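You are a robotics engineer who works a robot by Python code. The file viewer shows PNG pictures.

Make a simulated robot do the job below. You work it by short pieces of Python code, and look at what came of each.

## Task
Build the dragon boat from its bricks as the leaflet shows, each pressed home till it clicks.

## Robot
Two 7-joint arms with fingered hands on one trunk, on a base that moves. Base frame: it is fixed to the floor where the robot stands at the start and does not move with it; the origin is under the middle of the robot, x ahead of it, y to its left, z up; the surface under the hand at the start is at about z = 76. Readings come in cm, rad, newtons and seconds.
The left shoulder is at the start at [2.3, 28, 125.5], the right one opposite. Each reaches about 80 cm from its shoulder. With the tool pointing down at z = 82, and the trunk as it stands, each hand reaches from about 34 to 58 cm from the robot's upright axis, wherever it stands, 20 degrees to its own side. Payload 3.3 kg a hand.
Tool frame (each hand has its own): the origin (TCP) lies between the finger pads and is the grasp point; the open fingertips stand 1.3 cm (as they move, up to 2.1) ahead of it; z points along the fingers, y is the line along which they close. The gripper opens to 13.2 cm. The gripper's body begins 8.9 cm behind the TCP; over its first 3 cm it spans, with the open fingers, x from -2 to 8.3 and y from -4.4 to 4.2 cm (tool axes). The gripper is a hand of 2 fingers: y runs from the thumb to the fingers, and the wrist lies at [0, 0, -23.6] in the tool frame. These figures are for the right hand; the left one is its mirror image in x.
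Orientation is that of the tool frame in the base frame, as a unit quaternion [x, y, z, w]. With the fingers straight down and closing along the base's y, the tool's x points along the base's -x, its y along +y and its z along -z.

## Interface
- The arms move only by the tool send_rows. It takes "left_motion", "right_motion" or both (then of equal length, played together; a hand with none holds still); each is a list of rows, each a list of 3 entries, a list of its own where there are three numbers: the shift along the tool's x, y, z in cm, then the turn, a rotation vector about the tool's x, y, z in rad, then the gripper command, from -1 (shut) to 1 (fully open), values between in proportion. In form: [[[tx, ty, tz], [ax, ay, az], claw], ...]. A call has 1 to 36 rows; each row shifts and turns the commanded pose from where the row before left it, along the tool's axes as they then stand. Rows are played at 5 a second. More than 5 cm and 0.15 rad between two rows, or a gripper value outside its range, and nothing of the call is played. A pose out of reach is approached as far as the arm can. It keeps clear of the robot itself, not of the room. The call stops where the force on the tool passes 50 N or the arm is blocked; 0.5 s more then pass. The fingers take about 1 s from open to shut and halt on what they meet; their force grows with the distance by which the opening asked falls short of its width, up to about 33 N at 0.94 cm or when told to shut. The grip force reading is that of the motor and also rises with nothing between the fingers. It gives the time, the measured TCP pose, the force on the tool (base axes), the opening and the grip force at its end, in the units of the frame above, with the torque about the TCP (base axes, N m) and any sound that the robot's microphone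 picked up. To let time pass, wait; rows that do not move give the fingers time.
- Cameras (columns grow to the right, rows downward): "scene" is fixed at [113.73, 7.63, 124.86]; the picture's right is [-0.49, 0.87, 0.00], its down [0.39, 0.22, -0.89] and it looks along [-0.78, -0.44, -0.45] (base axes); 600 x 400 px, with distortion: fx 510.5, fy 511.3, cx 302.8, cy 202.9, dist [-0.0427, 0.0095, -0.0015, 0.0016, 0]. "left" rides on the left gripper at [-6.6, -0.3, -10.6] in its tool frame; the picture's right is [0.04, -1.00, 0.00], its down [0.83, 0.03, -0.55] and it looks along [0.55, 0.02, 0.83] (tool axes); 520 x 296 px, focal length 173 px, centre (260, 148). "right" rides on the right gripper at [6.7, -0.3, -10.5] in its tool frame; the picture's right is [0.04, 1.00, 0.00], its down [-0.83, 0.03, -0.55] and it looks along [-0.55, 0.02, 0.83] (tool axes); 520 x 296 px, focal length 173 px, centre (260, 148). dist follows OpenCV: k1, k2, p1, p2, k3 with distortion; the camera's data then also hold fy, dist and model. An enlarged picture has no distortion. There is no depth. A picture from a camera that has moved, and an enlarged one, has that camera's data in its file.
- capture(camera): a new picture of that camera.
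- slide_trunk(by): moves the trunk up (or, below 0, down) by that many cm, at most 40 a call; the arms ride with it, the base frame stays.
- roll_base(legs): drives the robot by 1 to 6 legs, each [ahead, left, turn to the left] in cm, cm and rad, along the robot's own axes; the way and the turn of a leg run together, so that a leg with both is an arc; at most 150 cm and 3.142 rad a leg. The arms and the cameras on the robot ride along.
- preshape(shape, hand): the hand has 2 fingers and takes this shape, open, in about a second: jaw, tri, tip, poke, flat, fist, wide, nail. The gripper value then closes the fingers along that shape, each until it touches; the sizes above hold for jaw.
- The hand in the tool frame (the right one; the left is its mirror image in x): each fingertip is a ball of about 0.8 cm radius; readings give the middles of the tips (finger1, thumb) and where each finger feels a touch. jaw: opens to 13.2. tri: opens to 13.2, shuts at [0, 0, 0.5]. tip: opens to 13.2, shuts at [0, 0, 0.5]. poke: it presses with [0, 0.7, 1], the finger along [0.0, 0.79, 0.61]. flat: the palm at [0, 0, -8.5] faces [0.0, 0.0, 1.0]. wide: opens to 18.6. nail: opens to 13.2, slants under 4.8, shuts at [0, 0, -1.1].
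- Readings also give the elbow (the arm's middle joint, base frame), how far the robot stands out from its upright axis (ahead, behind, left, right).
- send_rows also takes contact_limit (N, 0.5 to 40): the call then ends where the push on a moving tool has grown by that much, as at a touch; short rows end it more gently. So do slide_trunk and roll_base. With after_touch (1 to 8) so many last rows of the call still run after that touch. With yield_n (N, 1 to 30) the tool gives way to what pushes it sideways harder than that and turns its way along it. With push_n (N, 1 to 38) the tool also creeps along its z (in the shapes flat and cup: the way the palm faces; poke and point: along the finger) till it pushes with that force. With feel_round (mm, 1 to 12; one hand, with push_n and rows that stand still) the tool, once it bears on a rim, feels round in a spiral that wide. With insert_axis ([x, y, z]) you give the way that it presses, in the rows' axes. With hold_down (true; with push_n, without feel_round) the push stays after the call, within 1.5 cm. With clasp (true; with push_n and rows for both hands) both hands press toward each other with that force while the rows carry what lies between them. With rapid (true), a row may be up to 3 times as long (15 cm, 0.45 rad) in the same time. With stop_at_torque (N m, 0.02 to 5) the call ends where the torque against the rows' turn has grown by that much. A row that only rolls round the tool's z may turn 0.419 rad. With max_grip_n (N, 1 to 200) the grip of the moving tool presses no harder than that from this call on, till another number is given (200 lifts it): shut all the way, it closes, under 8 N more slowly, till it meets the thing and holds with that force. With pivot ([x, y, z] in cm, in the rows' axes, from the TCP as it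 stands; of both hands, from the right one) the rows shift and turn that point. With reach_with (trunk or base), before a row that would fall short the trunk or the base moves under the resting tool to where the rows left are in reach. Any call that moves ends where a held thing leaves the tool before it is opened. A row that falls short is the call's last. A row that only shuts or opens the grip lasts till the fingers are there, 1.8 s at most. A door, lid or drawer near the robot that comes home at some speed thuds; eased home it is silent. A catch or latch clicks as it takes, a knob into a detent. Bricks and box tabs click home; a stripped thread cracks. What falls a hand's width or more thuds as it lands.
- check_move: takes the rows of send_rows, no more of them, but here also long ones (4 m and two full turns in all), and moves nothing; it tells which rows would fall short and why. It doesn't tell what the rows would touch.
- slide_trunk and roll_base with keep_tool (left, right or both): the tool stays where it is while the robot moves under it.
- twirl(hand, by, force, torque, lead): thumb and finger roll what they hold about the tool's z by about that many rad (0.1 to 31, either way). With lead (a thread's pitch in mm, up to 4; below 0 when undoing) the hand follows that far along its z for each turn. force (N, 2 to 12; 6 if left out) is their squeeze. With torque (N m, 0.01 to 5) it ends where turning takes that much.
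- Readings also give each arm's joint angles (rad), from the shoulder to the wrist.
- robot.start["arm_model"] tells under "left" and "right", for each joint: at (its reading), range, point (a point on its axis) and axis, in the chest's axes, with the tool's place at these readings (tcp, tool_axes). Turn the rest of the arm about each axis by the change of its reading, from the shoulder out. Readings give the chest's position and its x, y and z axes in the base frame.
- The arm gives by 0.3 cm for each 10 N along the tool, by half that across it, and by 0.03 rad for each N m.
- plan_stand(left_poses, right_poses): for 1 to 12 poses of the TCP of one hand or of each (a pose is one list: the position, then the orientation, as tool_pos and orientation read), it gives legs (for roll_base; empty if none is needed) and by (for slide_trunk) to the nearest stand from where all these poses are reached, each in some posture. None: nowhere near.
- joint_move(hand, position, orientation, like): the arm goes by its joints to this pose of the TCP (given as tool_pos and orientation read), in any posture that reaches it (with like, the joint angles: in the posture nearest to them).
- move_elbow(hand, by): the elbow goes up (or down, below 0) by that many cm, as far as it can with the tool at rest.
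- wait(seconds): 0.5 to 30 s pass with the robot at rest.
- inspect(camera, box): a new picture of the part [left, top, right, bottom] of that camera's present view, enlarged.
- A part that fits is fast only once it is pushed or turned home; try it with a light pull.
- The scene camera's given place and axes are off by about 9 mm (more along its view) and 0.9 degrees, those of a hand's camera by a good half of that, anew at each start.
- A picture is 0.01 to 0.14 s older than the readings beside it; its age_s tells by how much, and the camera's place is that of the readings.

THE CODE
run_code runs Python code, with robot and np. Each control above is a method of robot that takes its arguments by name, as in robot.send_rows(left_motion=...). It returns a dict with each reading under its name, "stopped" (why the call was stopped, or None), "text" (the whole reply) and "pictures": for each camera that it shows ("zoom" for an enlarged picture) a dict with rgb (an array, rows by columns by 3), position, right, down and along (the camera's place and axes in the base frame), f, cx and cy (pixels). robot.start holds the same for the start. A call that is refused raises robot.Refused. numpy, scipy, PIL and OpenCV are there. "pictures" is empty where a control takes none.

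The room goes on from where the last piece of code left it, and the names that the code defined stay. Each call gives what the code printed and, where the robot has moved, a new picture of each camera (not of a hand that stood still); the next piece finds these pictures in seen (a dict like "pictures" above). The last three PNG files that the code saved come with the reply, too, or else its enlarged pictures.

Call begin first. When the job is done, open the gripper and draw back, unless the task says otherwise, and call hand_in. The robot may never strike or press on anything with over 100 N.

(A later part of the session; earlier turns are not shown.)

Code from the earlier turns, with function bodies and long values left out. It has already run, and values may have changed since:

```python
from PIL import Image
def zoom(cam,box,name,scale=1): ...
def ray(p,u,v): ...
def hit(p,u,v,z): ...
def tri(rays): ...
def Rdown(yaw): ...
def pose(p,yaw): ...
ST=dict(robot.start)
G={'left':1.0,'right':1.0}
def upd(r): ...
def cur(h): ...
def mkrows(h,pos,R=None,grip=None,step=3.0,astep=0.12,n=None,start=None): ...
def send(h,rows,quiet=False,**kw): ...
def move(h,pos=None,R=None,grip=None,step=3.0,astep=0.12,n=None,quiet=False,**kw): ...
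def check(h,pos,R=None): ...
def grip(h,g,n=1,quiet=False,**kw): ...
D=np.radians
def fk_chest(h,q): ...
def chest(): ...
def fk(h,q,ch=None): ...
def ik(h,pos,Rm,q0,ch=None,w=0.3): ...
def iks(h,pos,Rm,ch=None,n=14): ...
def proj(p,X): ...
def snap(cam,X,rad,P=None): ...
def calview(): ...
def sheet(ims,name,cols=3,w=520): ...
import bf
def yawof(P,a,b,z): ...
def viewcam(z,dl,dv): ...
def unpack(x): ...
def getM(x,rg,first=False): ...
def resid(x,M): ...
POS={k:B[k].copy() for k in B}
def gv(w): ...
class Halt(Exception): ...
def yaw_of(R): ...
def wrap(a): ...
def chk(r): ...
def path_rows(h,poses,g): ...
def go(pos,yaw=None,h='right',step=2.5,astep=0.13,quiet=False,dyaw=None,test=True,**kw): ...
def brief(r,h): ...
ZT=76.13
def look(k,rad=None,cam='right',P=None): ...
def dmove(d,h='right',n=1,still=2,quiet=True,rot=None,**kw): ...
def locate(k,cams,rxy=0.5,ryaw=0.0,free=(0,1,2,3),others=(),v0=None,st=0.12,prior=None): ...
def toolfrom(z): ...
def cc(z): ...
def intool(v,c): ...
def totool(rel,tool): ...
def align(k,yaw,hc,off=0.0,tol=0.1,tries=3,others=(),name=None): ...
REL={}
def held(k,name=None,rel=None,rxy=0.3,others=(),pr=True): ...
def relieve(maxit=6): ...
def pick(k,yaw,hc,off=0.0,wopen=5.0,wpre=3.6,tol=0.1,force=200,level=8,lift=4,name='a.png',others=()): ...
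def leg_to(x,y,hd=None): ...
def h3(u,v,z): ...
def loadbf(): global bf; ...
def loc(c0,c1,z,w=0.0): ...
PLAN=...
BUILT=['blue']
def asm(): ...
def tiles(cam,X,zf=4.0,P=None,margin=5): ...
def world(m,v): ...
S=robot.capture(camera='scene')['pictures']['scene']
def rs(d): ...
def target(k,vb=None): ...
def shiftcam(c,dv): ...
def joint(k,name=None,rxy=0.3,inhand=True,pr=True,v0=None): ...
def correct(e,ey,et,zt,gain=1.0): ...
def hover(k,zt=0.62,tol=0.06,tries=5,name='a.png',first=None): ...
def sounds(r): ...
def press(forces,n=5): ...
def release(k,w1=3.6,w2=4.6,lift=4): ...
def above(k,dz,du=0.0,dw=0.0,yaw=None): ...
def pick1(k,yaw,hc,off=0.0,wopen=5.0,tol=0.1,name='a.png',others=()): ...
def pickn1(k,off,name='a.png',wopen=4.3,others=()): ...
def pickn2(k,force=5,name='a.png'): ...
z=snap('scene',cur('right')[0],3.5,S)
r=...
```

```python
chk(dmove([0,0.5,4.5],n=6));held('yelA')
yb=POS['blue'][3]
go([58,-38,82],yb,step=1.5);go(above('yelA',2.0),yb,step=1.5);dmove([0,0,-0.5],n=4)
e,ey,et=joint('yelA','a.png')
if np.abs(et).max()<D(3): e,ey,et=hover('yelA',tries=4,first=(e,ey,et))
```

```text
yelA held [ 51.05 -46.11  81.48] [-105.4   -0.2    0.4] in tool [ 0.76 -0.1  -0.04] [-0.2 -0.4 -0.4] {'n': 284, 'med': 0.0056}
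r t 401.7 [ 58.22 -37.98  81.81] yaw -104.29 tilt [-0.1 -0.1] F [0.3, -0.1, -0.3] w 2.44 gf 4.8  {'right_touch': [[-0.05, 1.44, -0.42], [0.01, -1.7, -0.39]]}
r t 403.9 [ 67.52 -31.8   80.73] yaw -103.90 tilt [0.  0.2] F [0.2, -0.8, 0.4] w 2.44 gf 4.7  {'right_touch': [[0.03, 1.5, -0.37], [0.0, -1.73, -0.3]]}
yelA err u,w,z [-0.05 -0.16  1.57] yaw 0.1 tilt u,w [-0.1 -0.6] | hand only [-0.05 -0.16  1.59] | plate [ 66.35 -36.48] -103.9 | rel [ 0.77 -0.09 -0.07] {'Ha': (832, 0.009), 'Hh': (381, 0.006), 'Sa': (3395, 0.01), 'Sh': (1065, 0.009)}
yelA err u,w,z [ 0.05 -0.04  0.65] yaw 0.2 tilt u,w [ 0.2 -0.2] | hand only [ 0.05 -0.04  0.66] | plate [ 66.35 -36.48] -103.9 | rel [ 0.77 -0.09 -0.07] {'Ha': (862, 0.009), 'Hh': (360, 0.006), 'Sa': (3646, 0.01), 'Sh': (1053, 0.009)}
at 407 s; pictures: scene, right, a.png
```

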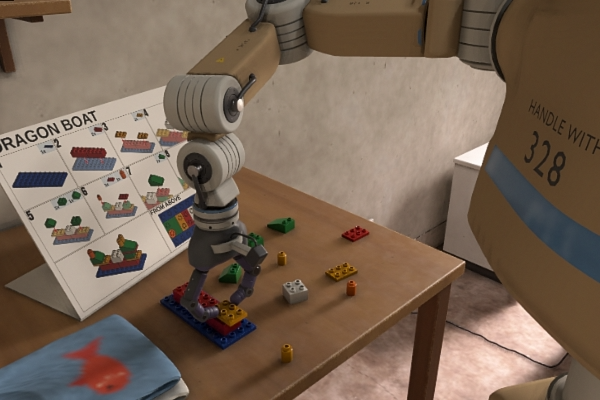

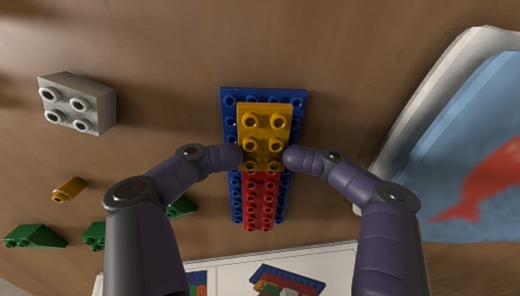

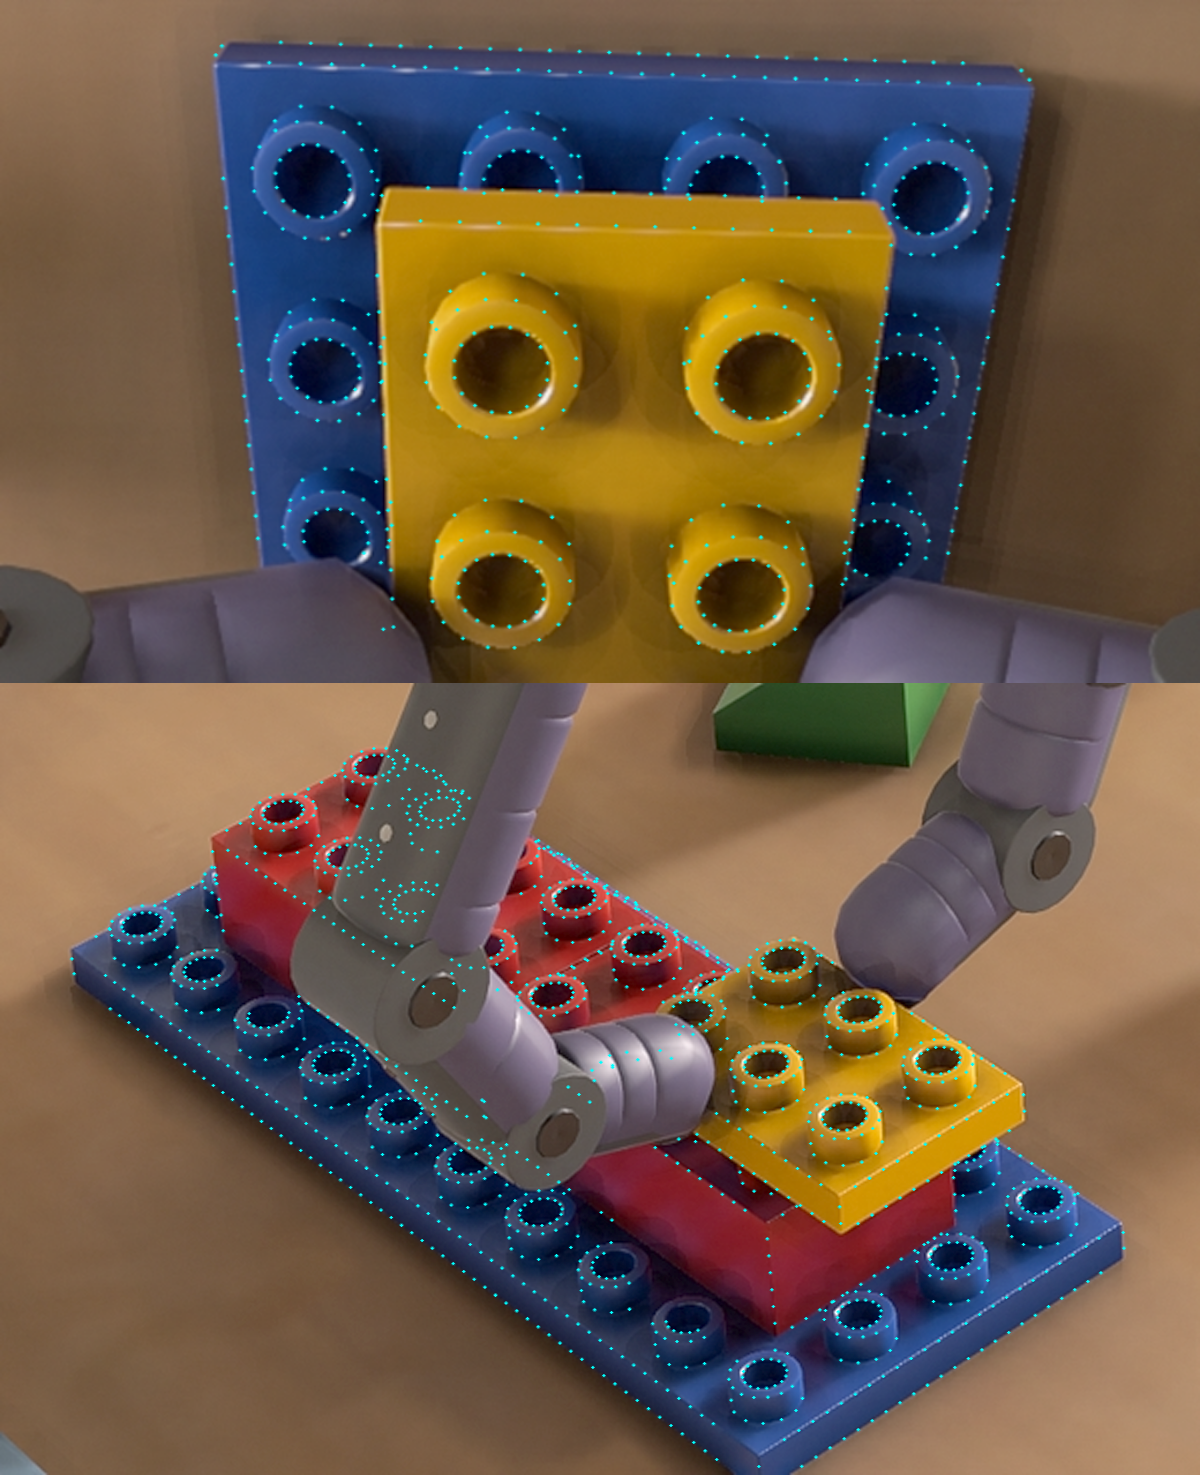

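```python
Rb=bf.Rp(POS['blue'])
r=dmove(np.array([0,0,-0.7])-Rb@[e[0],e[1],0],n=10,still=0,contact_limit=2.5,quiet=True);print(r['stopped'])
e,ey,et=joint('yelA','a.png',rxy=0)
```

```text
stopped in row 7 (right hand): the force on the tool changed by as much as was asked; the commanded pose now lies on the row's line, as far along as the tool got
yelA err u,w,z [-0.   -0.    0.34] yaw 0.2 tilt u,w [ 0.5 -0.2] | hand only [-0.   -0.01  0.34] | plate [ 66.3  -36.59] -104.0 | rel [ 0.77 -0.1  -0.08] {'Ha': (907, 0.008), 'Hh': (347, 0.006), 'Sa': (3528, 0.01), 'Sh': (1051, 0.008)}
at 409 s; pictures: scene, right, a.png
```

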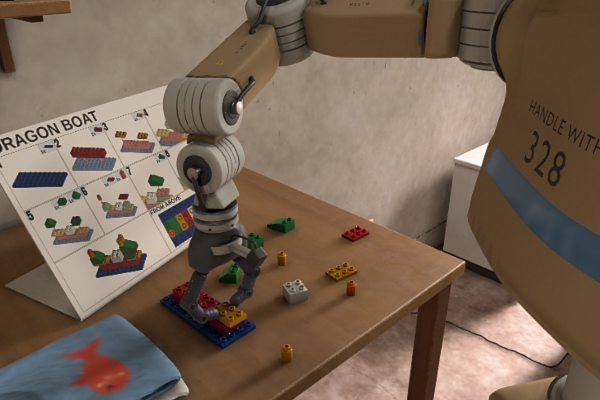

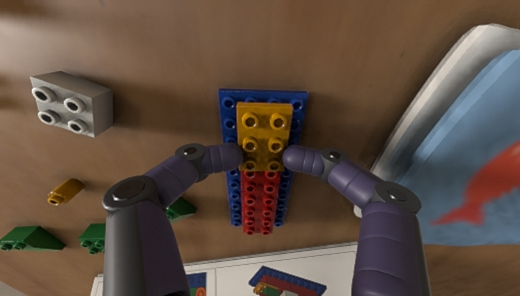

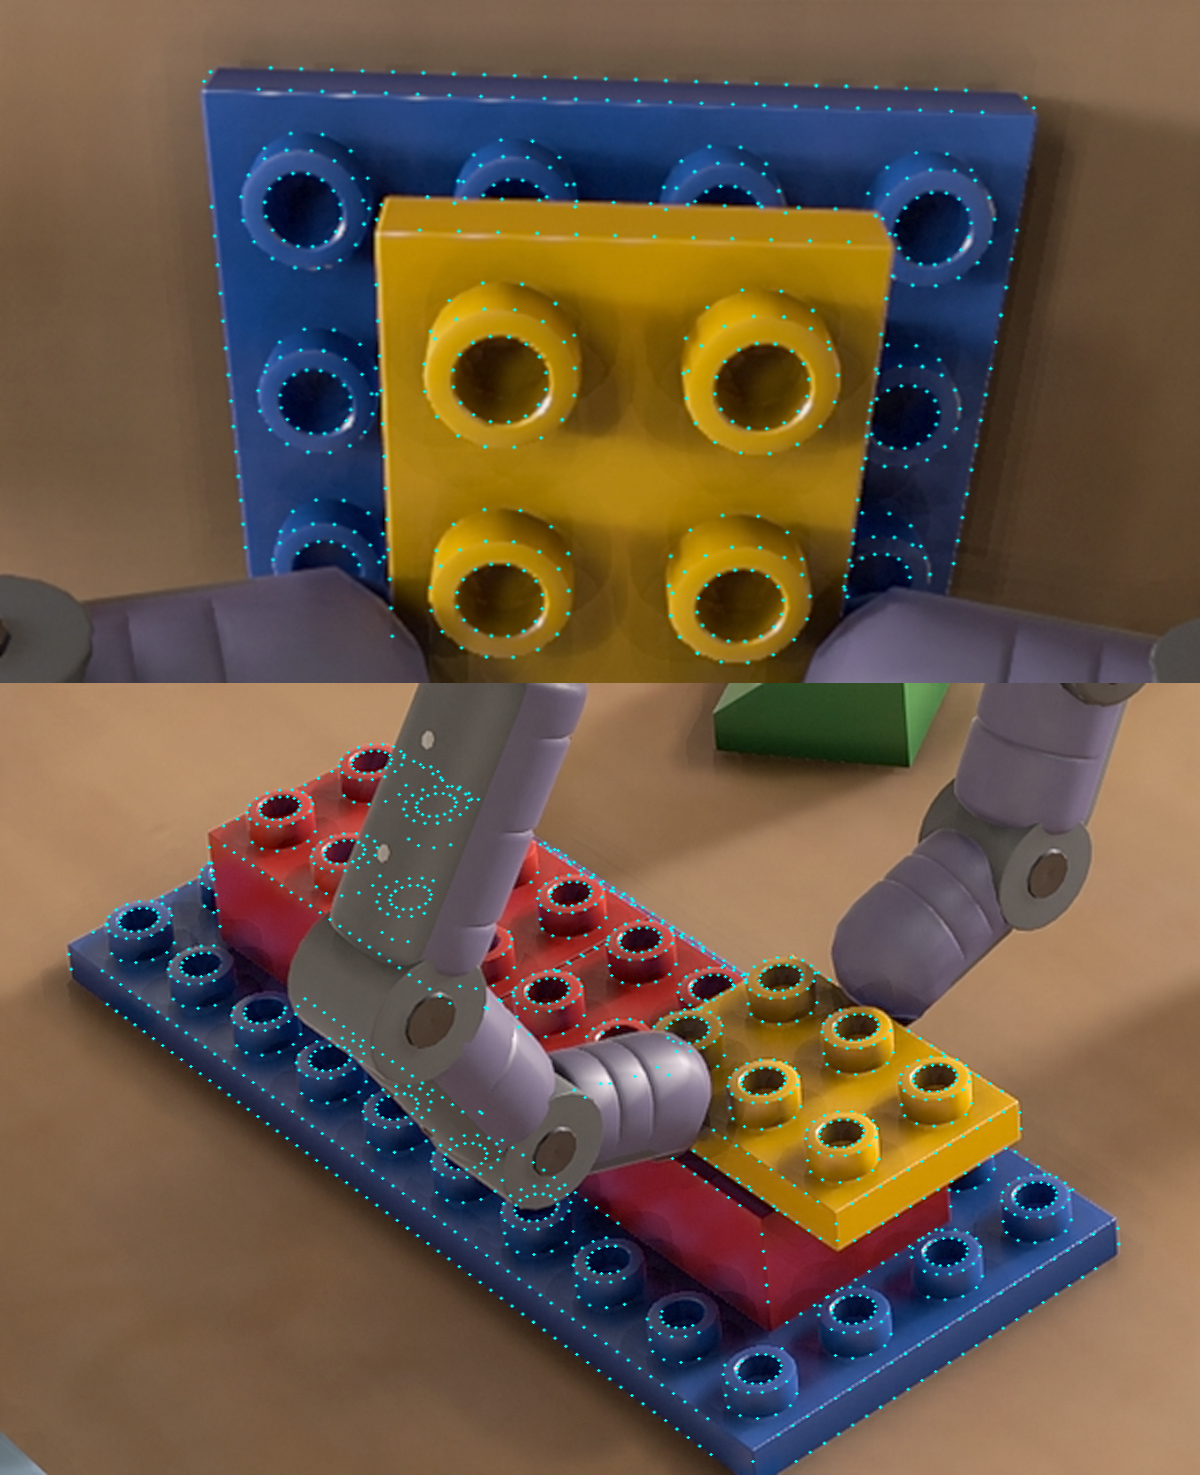

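```python
r=send('right',[[[0,0,0],[0,0,0],-1]]*4,push_n=4,max_grip_n=8);print(sounds(r))
if not sounds(r):
    r=send('right',[[[0,0,0],[0,0,0],-1]]*5,push_n=8,max_grip_n=16);print(sounds(r))
if not sounds(r): r=press([12])
e,ey,et=joint('yelA','a.png',rxy=0)
```

```text
r t 409.6 [ 67.63 -31.88  79.02] yaw -103.81 tilt [ 0.3 -0.4] F [0.7, 0.6, 3.8] w 2.49 gf 8.6  {'right_mean force': [-0.65, -0.12, 3.08], 'right_touch': [[-0.01, 1.56, -0.33], [-0.06, -1.68, -0.38]]}
[]
r t 410.8 [ 67.56 -31.9   78.82] yaw -103.81 tilt [ 0.5 -0.1] F [-0.1, 0.4, 7.1] w 2.49 gf 16.1  {'right_mean force': [-0.67, 0.25, 6.58], 'right_touch': [[-0.08, 1.5, -0.45], [-0.04, -1.65, -0.39]]}
[]
r t 412.0 [ 67.73 -31.78  78.56] yaw -103.81 tilt [ 0.5 -0.1] F [-1.7, 1.3, 9.0] w 2.51 gf 16.7  {'right_mean force': [-1.51, 0.21, 8.88], 'right_touch': [[0.02, 1.51, -0.37], [0.05, -1.69, -0.4]]}
yelA err u,w,z [-0.    0.    0.12] yaw 0.2 tilt u,w [-0.5 -0.1] | hand only [-0.    0.    0.13] | plate [ 66.3  -36.59] -104.0 | rel [ 0.77 -0.11 -0.17] {'Ha': (879, 0.008), 'Hh': (357, 0.006), 'Sa': (3456, 0.01), 'Sh': (1063, 0.009)}
at 412 s; pictures: scene, right, a.png
```

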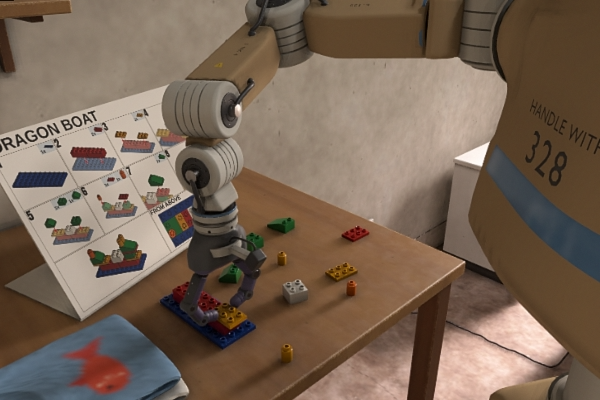

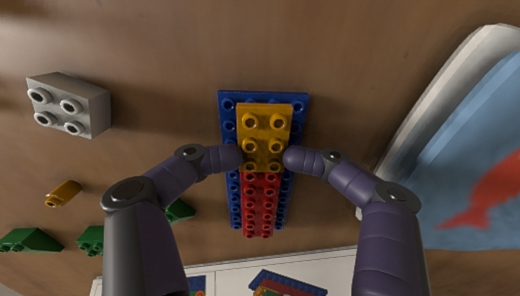

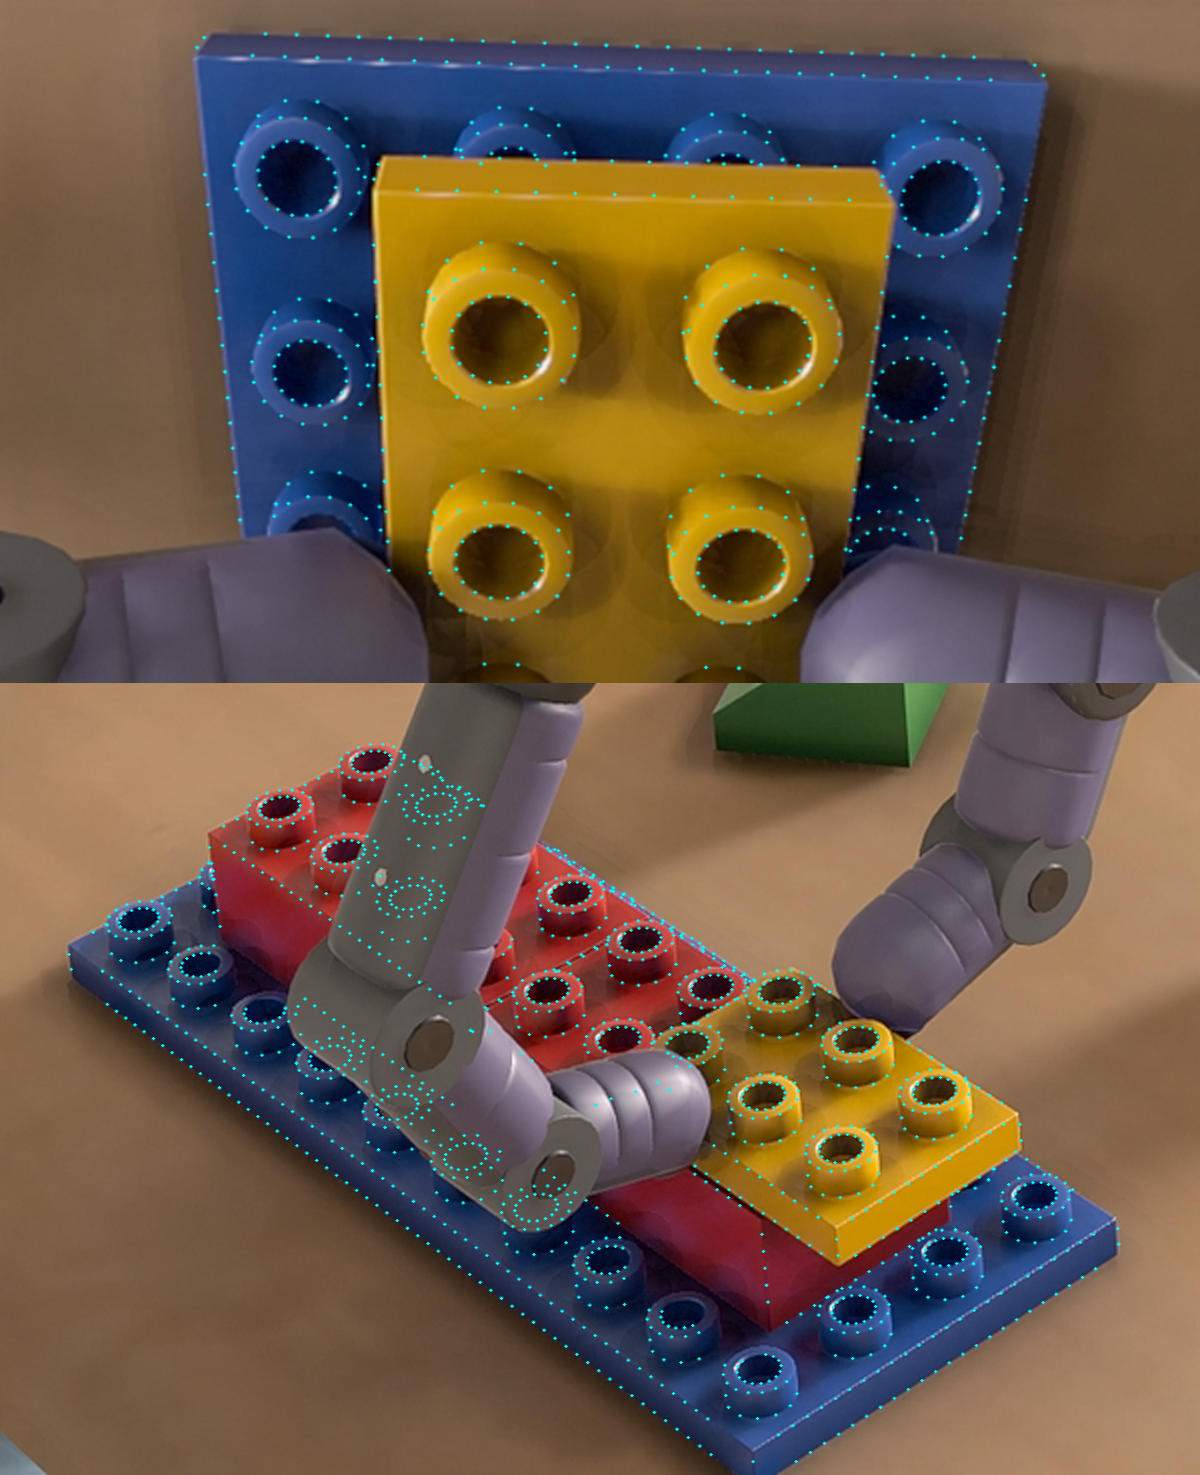

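```python
r=press([13,16])
e,ey,et=joint('yelA','a.png',rxy=0)
```

```text
r t 413.2 [ 67.64 -31.9   78.51] yaw -103.81 tilt [ 0.4 -0.1] F [-1.4, -1.0, 13.1] w 2.56 gf 15.6  {'right_mean force': [-1.39, 0.99, 10.35], 'right_touch': [[0.07, 1.48, -0.59], [-0.02, -1.71, -0.41]], 'heard': 'click'}
SOUND ['heard: click']
yelA err u,w,z [ 0.    0.   -0.01] yaw 0.2 tilt u,w [ 0.5 -0.3] | hand only [-0. -0. -0.] | plate [ 66.3  -36.59] -104.0 | rel [ 0.76 -0.13 -0.19] {'Ha': (860, 0.008), 'Hh': (347, 0.006), 'Sa': (3423, 0.011), 'Sh': (1060, 0.008)}
at 413 s; pictures: scene, a.png
```

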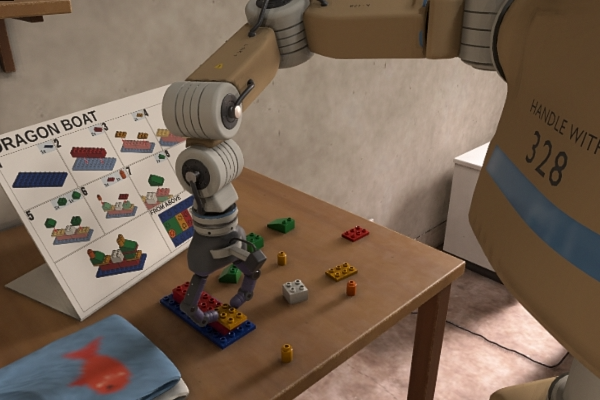

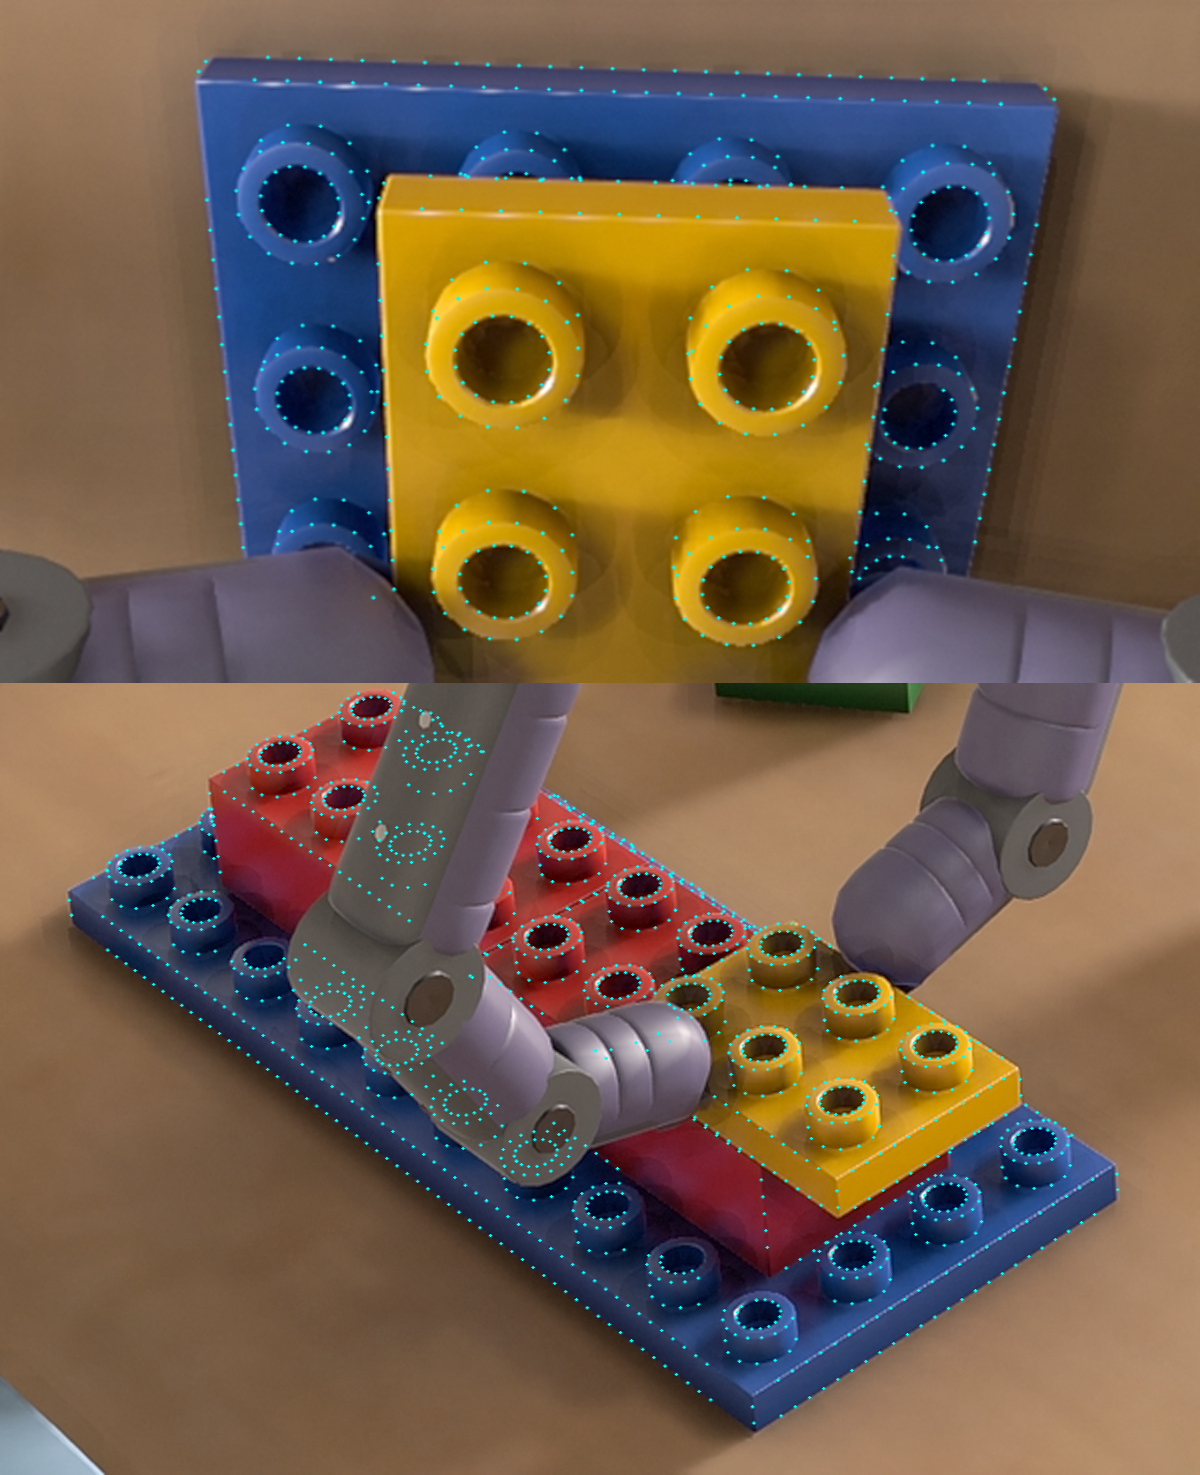

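```python
release('yelA',3.6,4.3)
e=joint('yelA',None,inhand=False)
BUILT.append('yelA')
go([62,-30,84],quiet=True)
r=upd(robot.slide_trunk(by=8,keep_tool='right'));brief(r,'right');print(r['right_joint angles'],r['chest position'])
go([47,-24,82],POS['yelB'][3]);print(ST['right_joint angles'])
v,c=pickn1('yelB',-0.8)
```

```text
relieved, Fz 1.6
r t 420.1 [ 67.59 -31.79  82.61] yaw -103.81 tilt [0.6 0. ] F [-0.1, -0.8, 0.5] w 4.05 gf 0.0  {'right_mean force': [0.09, 0.3, -0.01]}
yelA err u,w,z [-0. -0.  0.] yaw 0.1 tilt u,w [ 0.3 -0.3] | hand only [-0.01 -0.    0.03] | plate [ 66.3  -36.48] -104.0 | rel  {'Ha': (1268, 0.01), 'Hh': (471, 0.006), 'Sa': (3304, 0.011), 'Sh': (1215, 0.008)}
r t 423.0 [ 61.83 -29.85  83.85] yaw -103.81 tilt [-0.1 -0.2] F [-0.5, 0.2, -0.1] w 4.05 gf 0.0  
[1.553, 0.864, -2.063, 1.878, -1.077, -0.173, 1.955] [65.18, 17.31, 126.22]
r t 425.7 [ 47.   -24.05  82.  ] yaw -23.90 tilt [ 0.2 -0. ] F [-0.8, -0.4, -0.3] w 4.05 gf 0.1  
[1.478, 1.351, -2.217, 2.229, -0.949, -0.447, 0.323]
yelB [ 45.6  -23.25  76.13] [-24.   0.   0.] {'n': 286, 'med': 0.0069}
   err [ 0.06  0.02 -1.17] [ 0.3 -0.4 -0.1]
yelB [ 45.72 -23.23  76.08] [-24.   0.   0.] {'n': 289, 'med': 0.007}
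   err [-0.08 -0.03  0.11] [-0.   0.  -0.1]
yelB [ 45.72 -23.23  76.09] [-24.   0.   0.] {'n': 294, 'med': 0.0071}
   err [-0.08 -0.03 -2.09] [-0.   0.  -0.1]
yelB [ 45.62 -23.18  76.22] [-24.   0.   0.] {'n': 292, 'med': 0.007}
   err [ 0.03 -0.09 -0.16] [-0.   0.1 -0. ]
yelB [ 45.61 -23.26  76.21] [-24.   0.   0.] {'n': 289, 'med': 0.0064}
   err [0.05 0.07 0.01] [ 0.  0. -0.]
at 431 s; pictures: scene, right, left, a.png
```

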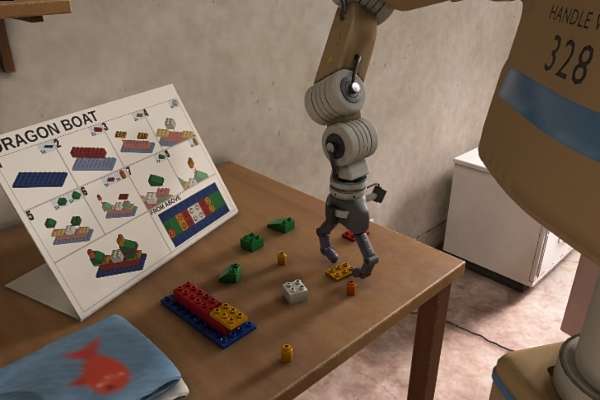

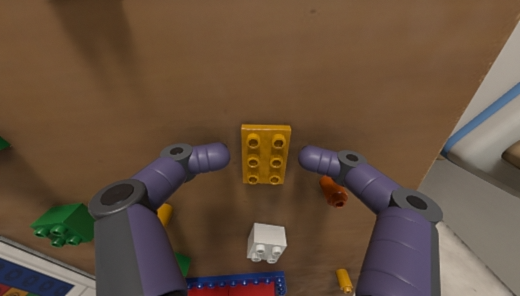

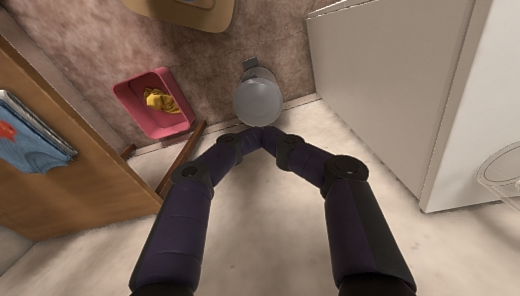

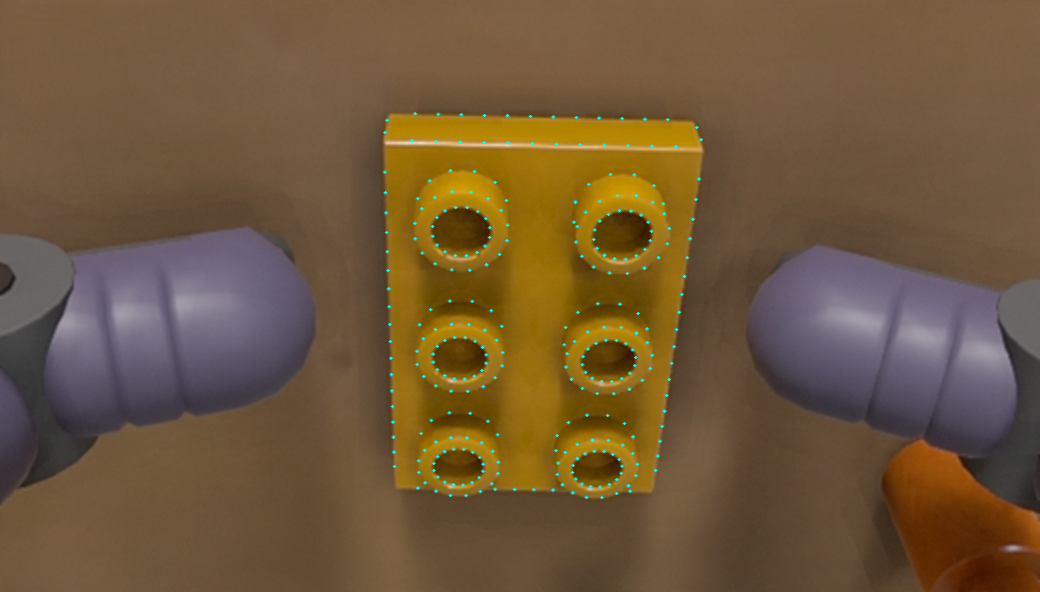

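```python
v,c=pickn2('yelB')
dmove([0,0,0.5],n=2)
def creeptest(k,reps=2):
    for j in range(reps):
        rows=[]
        for d in ([0.4,0,0],[-0.4,0,0],[0,0.4,0],[0,-0.4,0]): rows+= [[[x/3 for x in d],[0,0,0],-1]]*3
        r=send('right',rows);held(k,'a.png')
creeptest('yelB')
```

```text
stopped in row 9 (right hand): the force on the tool changed by as much as was asked; the commanded pose now lies on the row's line, as far along as the tool got [44.88, -22.86, 75.71]
r t 434.6 [ 44.93 -22.91  75.71] yaw -24.01 tilt [0. 0.] F [0.0, 0.4, 3.4] w 4.21 gf 0.1  {'right_mean force': [-0.14, -0.07, 2.4], 'right_touch': [[0.15, 2.44, -0.34], [0.15, -2.9, -0.3]]}
r t 436.1 [ 44.81 -22.87  75.67] yaw -24.01 tilt [0. 0.] F [-1.7, -0.4, 1.4] w 2.77 gf 4.9  {'right_mean force': [0.13, 0.14, 1.9], 'right_touch': [[0.0, 1.49, -0.86], [-0.04, -1.76, -0.91]]}
[[-0.03, 1.88, -1.22], [0.03, -2.23, -1.21]]
yelB held [ 45.52 -23.26  76.16] [-23.8   0.   -0. ] in tool [-0.79 -0.12 -0.46] [ 0.1  0.1 -0.1] {'n': 277, 'med': 0.0065}
r t 437.1 [ 44.82 -22.93  76.28] yaw -24.01 tilt [0. 0.] F [0.1, -0.5, 1.1] w 2.54 gf 5.7  {'right_mean force': [-0.2, 0.0, -0.15], 'right_touch': [[-0.03, 1.49, -0.45], [0.02, -1.66, -0.39]]}
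[[-0.05, 2.02, -1.09], [0.01, -2.16, -1.12]]
yelB held [ 45.58 -23.4   76.49] [-24.    0.1   0.4] in tool [-0.79 -0.13 -0.13] [-0.1 -0.   0.4] {'n': 276, 'med': 0.0064}
r t 440.8 [ 44.96 -23.    76.83] yaw -24.01 tilt [0. 0.] F [0.3, -0.4, 0.2] w 2.54 gf 5.0  {'right_touch': [[-0.07, 1.45, -0.46], [-0.05, -1.7, -0.49]]}
yelB held [ 45.59 -23.48  77.  ] [-24.    0.1   0.4] in tool [-0.79 -0.12 -0.12] [-0.1  0.1  0.4] {'n': 276, 'med': 0.0061}
r t 443.5 [ 44.91 -22.83  77.06] yaw -24.01 tilt [0. 0.] F [-0.5, -0.4, -0.5] w 2.54 gf 4.4  {'right_touch': [[0.05, 1.49, -0.35], [0.02, -1.73, -0.35]]}
yelB held [ 45.72 -23.43  77.09] [-23.9   0.2   0.3] in tool [-0.79 -0.12 -0.12] [-0.1  0.1  0.5] {'n': 277, 'med': 0.0063}
at 444 s; pictures: scene, right, a.png
```

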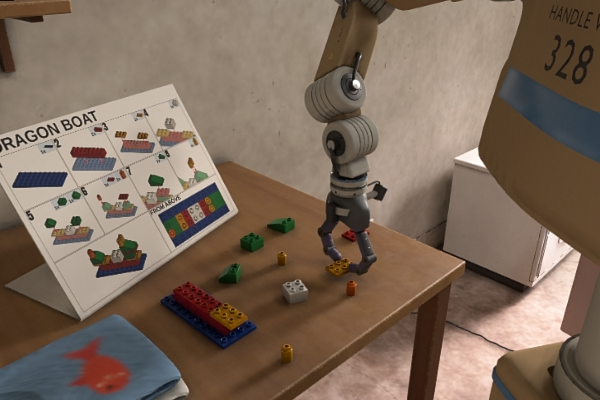

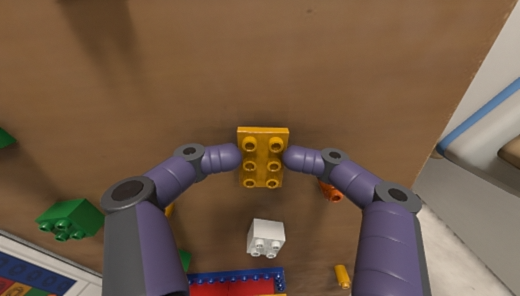

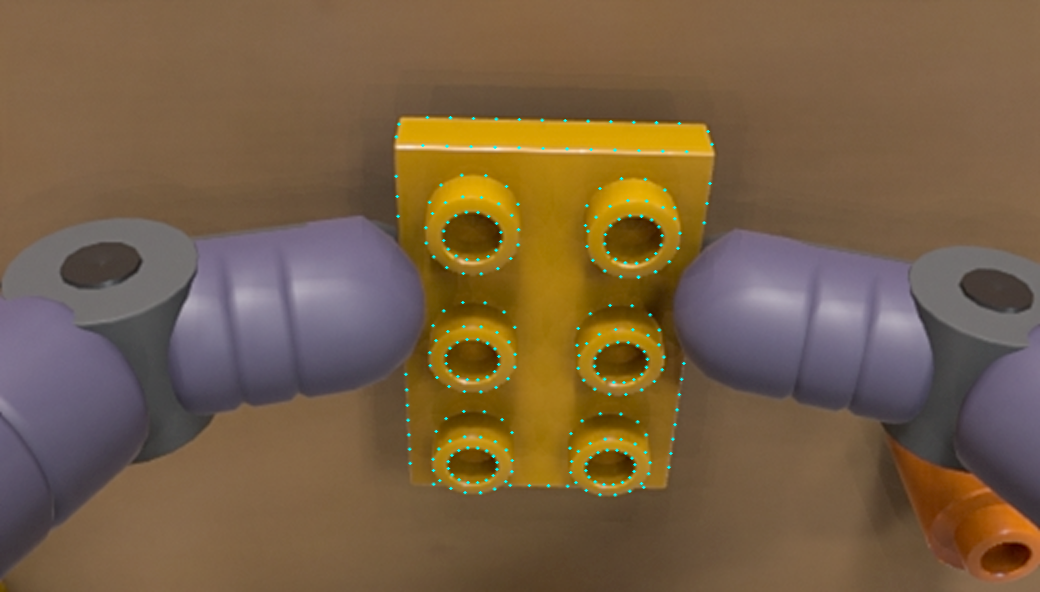

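```python
chk(dmove([0,0,5],n=7));held('yelB')
yb=POS['blue'][3]
go([57,-33,82.5],D(-80),step=1.5,astep=0.1)
r=upd(robot.slide_trunk(by=-4,keep_tool='right'));brief(r,'right')
go(above('yelB',2.2),yb,step=1.5,astep=0.1);dmove([0,0,-0.6],n=4)
def seat(k,e,lim=2.5):
    Rb=bf.Rp(POS['blue'])
    r=dmove(np.array([0,0,-0.75])-0.7*Rb@[e[0],e[1],0],n=10,still=0,contact_limit=lim,quiet=True);print(r['stopped'],sounds(r))
    return joint(k,'a.png',rxy=0)
e,ey,et=joint('yelB','a.png')
if np.abs(et).max()<D(3):
    e,ey,et=hover('yelB',tries=4,first=(e,ey,et))
    if np.abs(e[:2]).max()<0.09: e,ey,et=seat('yelB',e)
```

```text
yelB held [ 45.39 -23.38  81.95] [-24.1   0.2   0.4] in tool [-0.81 -0.12 -0.1 ] [-0.1 -0.   0.5] {'n': 276, 'med': 0.0061}
r t 448.1 [ 57.01 -32.62  82.33] yaw -79.77 tilt [ 0.2 -0.3] F [1.0, 0.5, 0.2] w 2.57 gf 4.6  {'right_touch': [[-0.04, 1.47, -0.4], [-0.08, -1.75, -0.45]]}
r t 449.3 [ 57.   -32.61  82.33] yaw -80.02 tilt [ 0.1 -0.2] F [-0.1, -0.3, 1.0] w 2.57 gf 4.8  {'right_touch': [[0.05, 1.45, -0.44], [0.0, -1.71, -0.43]]}
r t 451.4 [ 65.47 -41.16  80.91] yaw -103.81 tilt [0.4 0. ] F [0.7, 0.2, -0.6] w 2.57 gf 5.0  {'right_touch': [[-0.01, 1.47, -0.46], [-0.09, -1.66, -0.42]]}
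yelB err u,w,z [0.12 0.09 1.67] yaw 0.1 tilt u,w [-0.2  0.9] | hand only [0.13 0.08 1.64] | plate [ 66.29 -36.48] -104.0 | rel [-0.76 -0.14 -0.16] {'Ha': (1130, 0.008), 'Hh': (354, 0.005), 'Sa': (4930, 0.012), 'Sh': (569, 0.011)}
yelB err u,w,z [-0.03 -0.12  0.66] yaw 0.1 tilt u,w [ 0.  -0.1] | hand only [-0.03 -0.13  0.64] | plate [ 66.29 -36.48] -104.0 | rel [-0.77 -0.14 -0.15] {'Ha': (1029, 0.007), 'Hh': (339, 0.005), 'Sa': (4751, 0.011), 'Sh': (656, 0.01)}
yelB err u,w,z [ 0.01 -0.1   0.58] yaw 0.1 tilt u,w [ 0. -0.] | hand only [ 0.02 -0.11  0.55] | plate [ 66.29 -36.48] -104.0 | rel [-0.77 -0.14 -0.16] {'Ha': (1011, 0.007), 'Hh': (345, 0.005), 'Sa': (4737, 0.011), 'Sh': (655, 0.011)}
yelB err u,w,z [-0.07  0.02  0.65] yaw 0.1 tilt u,w [ 0.  -0.1] | hand only [-0.07  0.    0.63] | plate [ 66.29 -36.48] -104.0 | rel [-0.77 -0.14 -0.15] {'Ha': (1037, 0.007), 'Hh': (341, 0.005), 'Sa': (4732, 0.011), 'Sh': (660, 0.01)}
yelB err u,w,z [ 0.06 -0.05  0.67] yaw 0.1 tilt u,w [ 0.  -0.1] | hand only [ 0.07 -0.06  0.64] | plate [ 66.29 -36.48] -104.0 | rel [-0.77 -0.14 -0.15] {'Ha': (1023, 0.007), 'Hh': (352, 0.005), 'Sa': (4772, 0.011), 'Sh': (656, 0.01)}
stopped in row 5 (right hand): the force on the tool changed by as much as was asked; the commanded pose now lies on the row's line, as far along as the tool got []
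yelB err u,w,z [0.14 0.   0.42] yaw 0.1 tilt u,w [0.2 0.4] | hand only [ 0.14 -0.01  0.4 ] | plate [ 66.29 -36.48] -104.0 | rel [-0.77 -0.15 -0.17] {'Ha': (1018, 0.007), 'Hh': (347, 0.005), 'Sa': (4746, 0.011), 'Sh': (675, 0.01)}
at 459 s; pictures: scene, right, left, a.png
```

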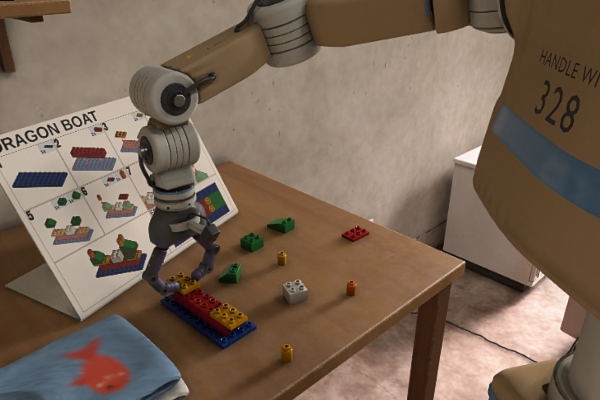

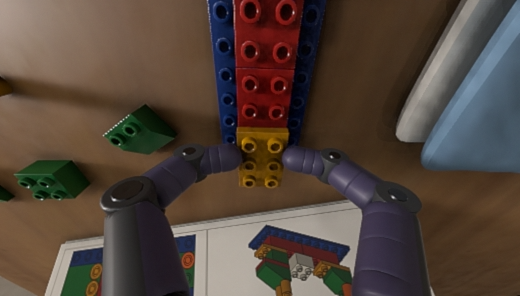

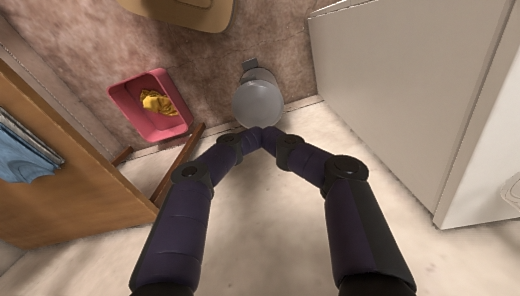

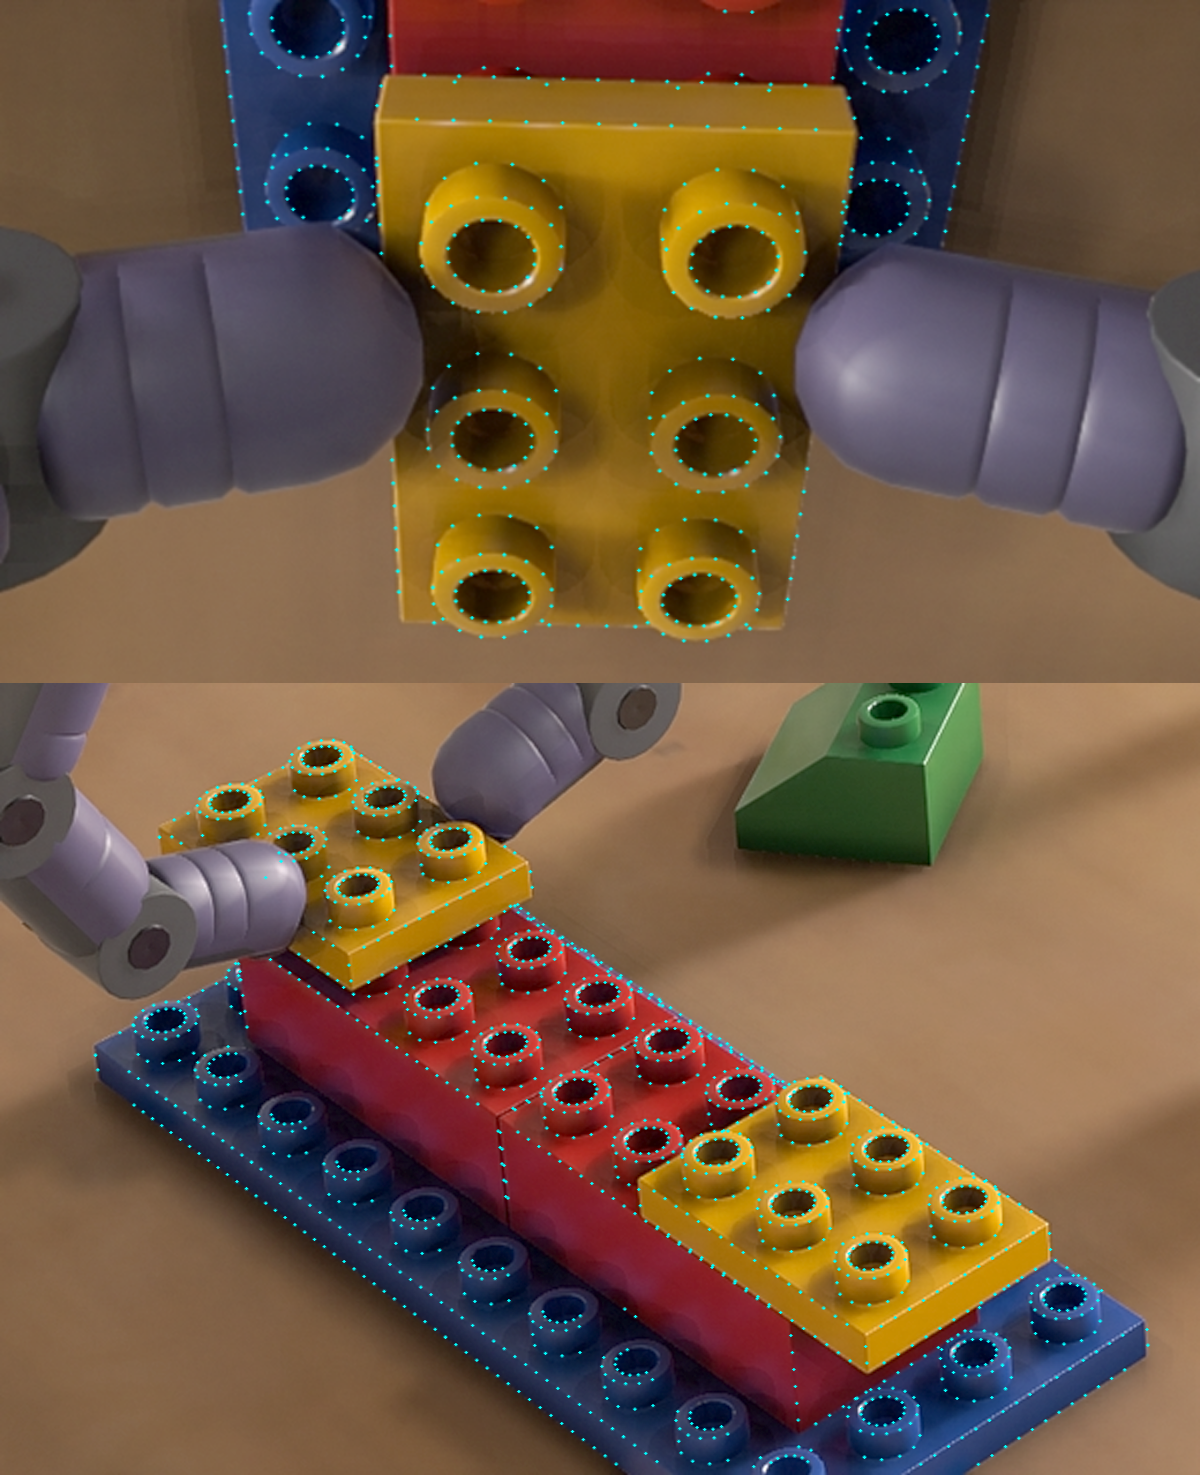

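```python
def reseat(k,e,ey,et,tries=3,lim=2.5):
    for i in range(tries):
        if np.abs(e[:2]).max()<0.04 and e[2]<0.39: break
        dmove([0,0,0.22],n=2,still=0)
        Rb=bf.Rp(POS['blue']);dmove(-Rb@[e[0],e[1],0],n=2,still=0)
        r=dmove([0,0,-0.6],n=8,still=0,contact_limit=lim,quiet=True);print(r['stopped'],sounds(r))
        e,ey,et=joint(k,'a.png',rxy=0)
    return e,ey,et
e,ey,et=reseat('yelB',e,ey,et)
```

```text
stopped in row 6 (right hand): the force on the tool changed by as much as was asked; the commanded pose now lies on the row's line, as far along as the tool got []
yelB err u,w,z [-0.02  0.    0.34] yaw 0.1 tilt u,w [0.5 0.2] | hand only [-0.02 -0.01  0.33] | plate [ 66.29 -36.44] -104.0 | rel [-0.77 -0.16 -0.17] {'Ha': (1031, 0.007), 'Hh': (338, 0.005), 'Sa': (4727, 0.011), 'Sh': (705, 0.01)}
at 462 s; pictures: scene, a.png
```

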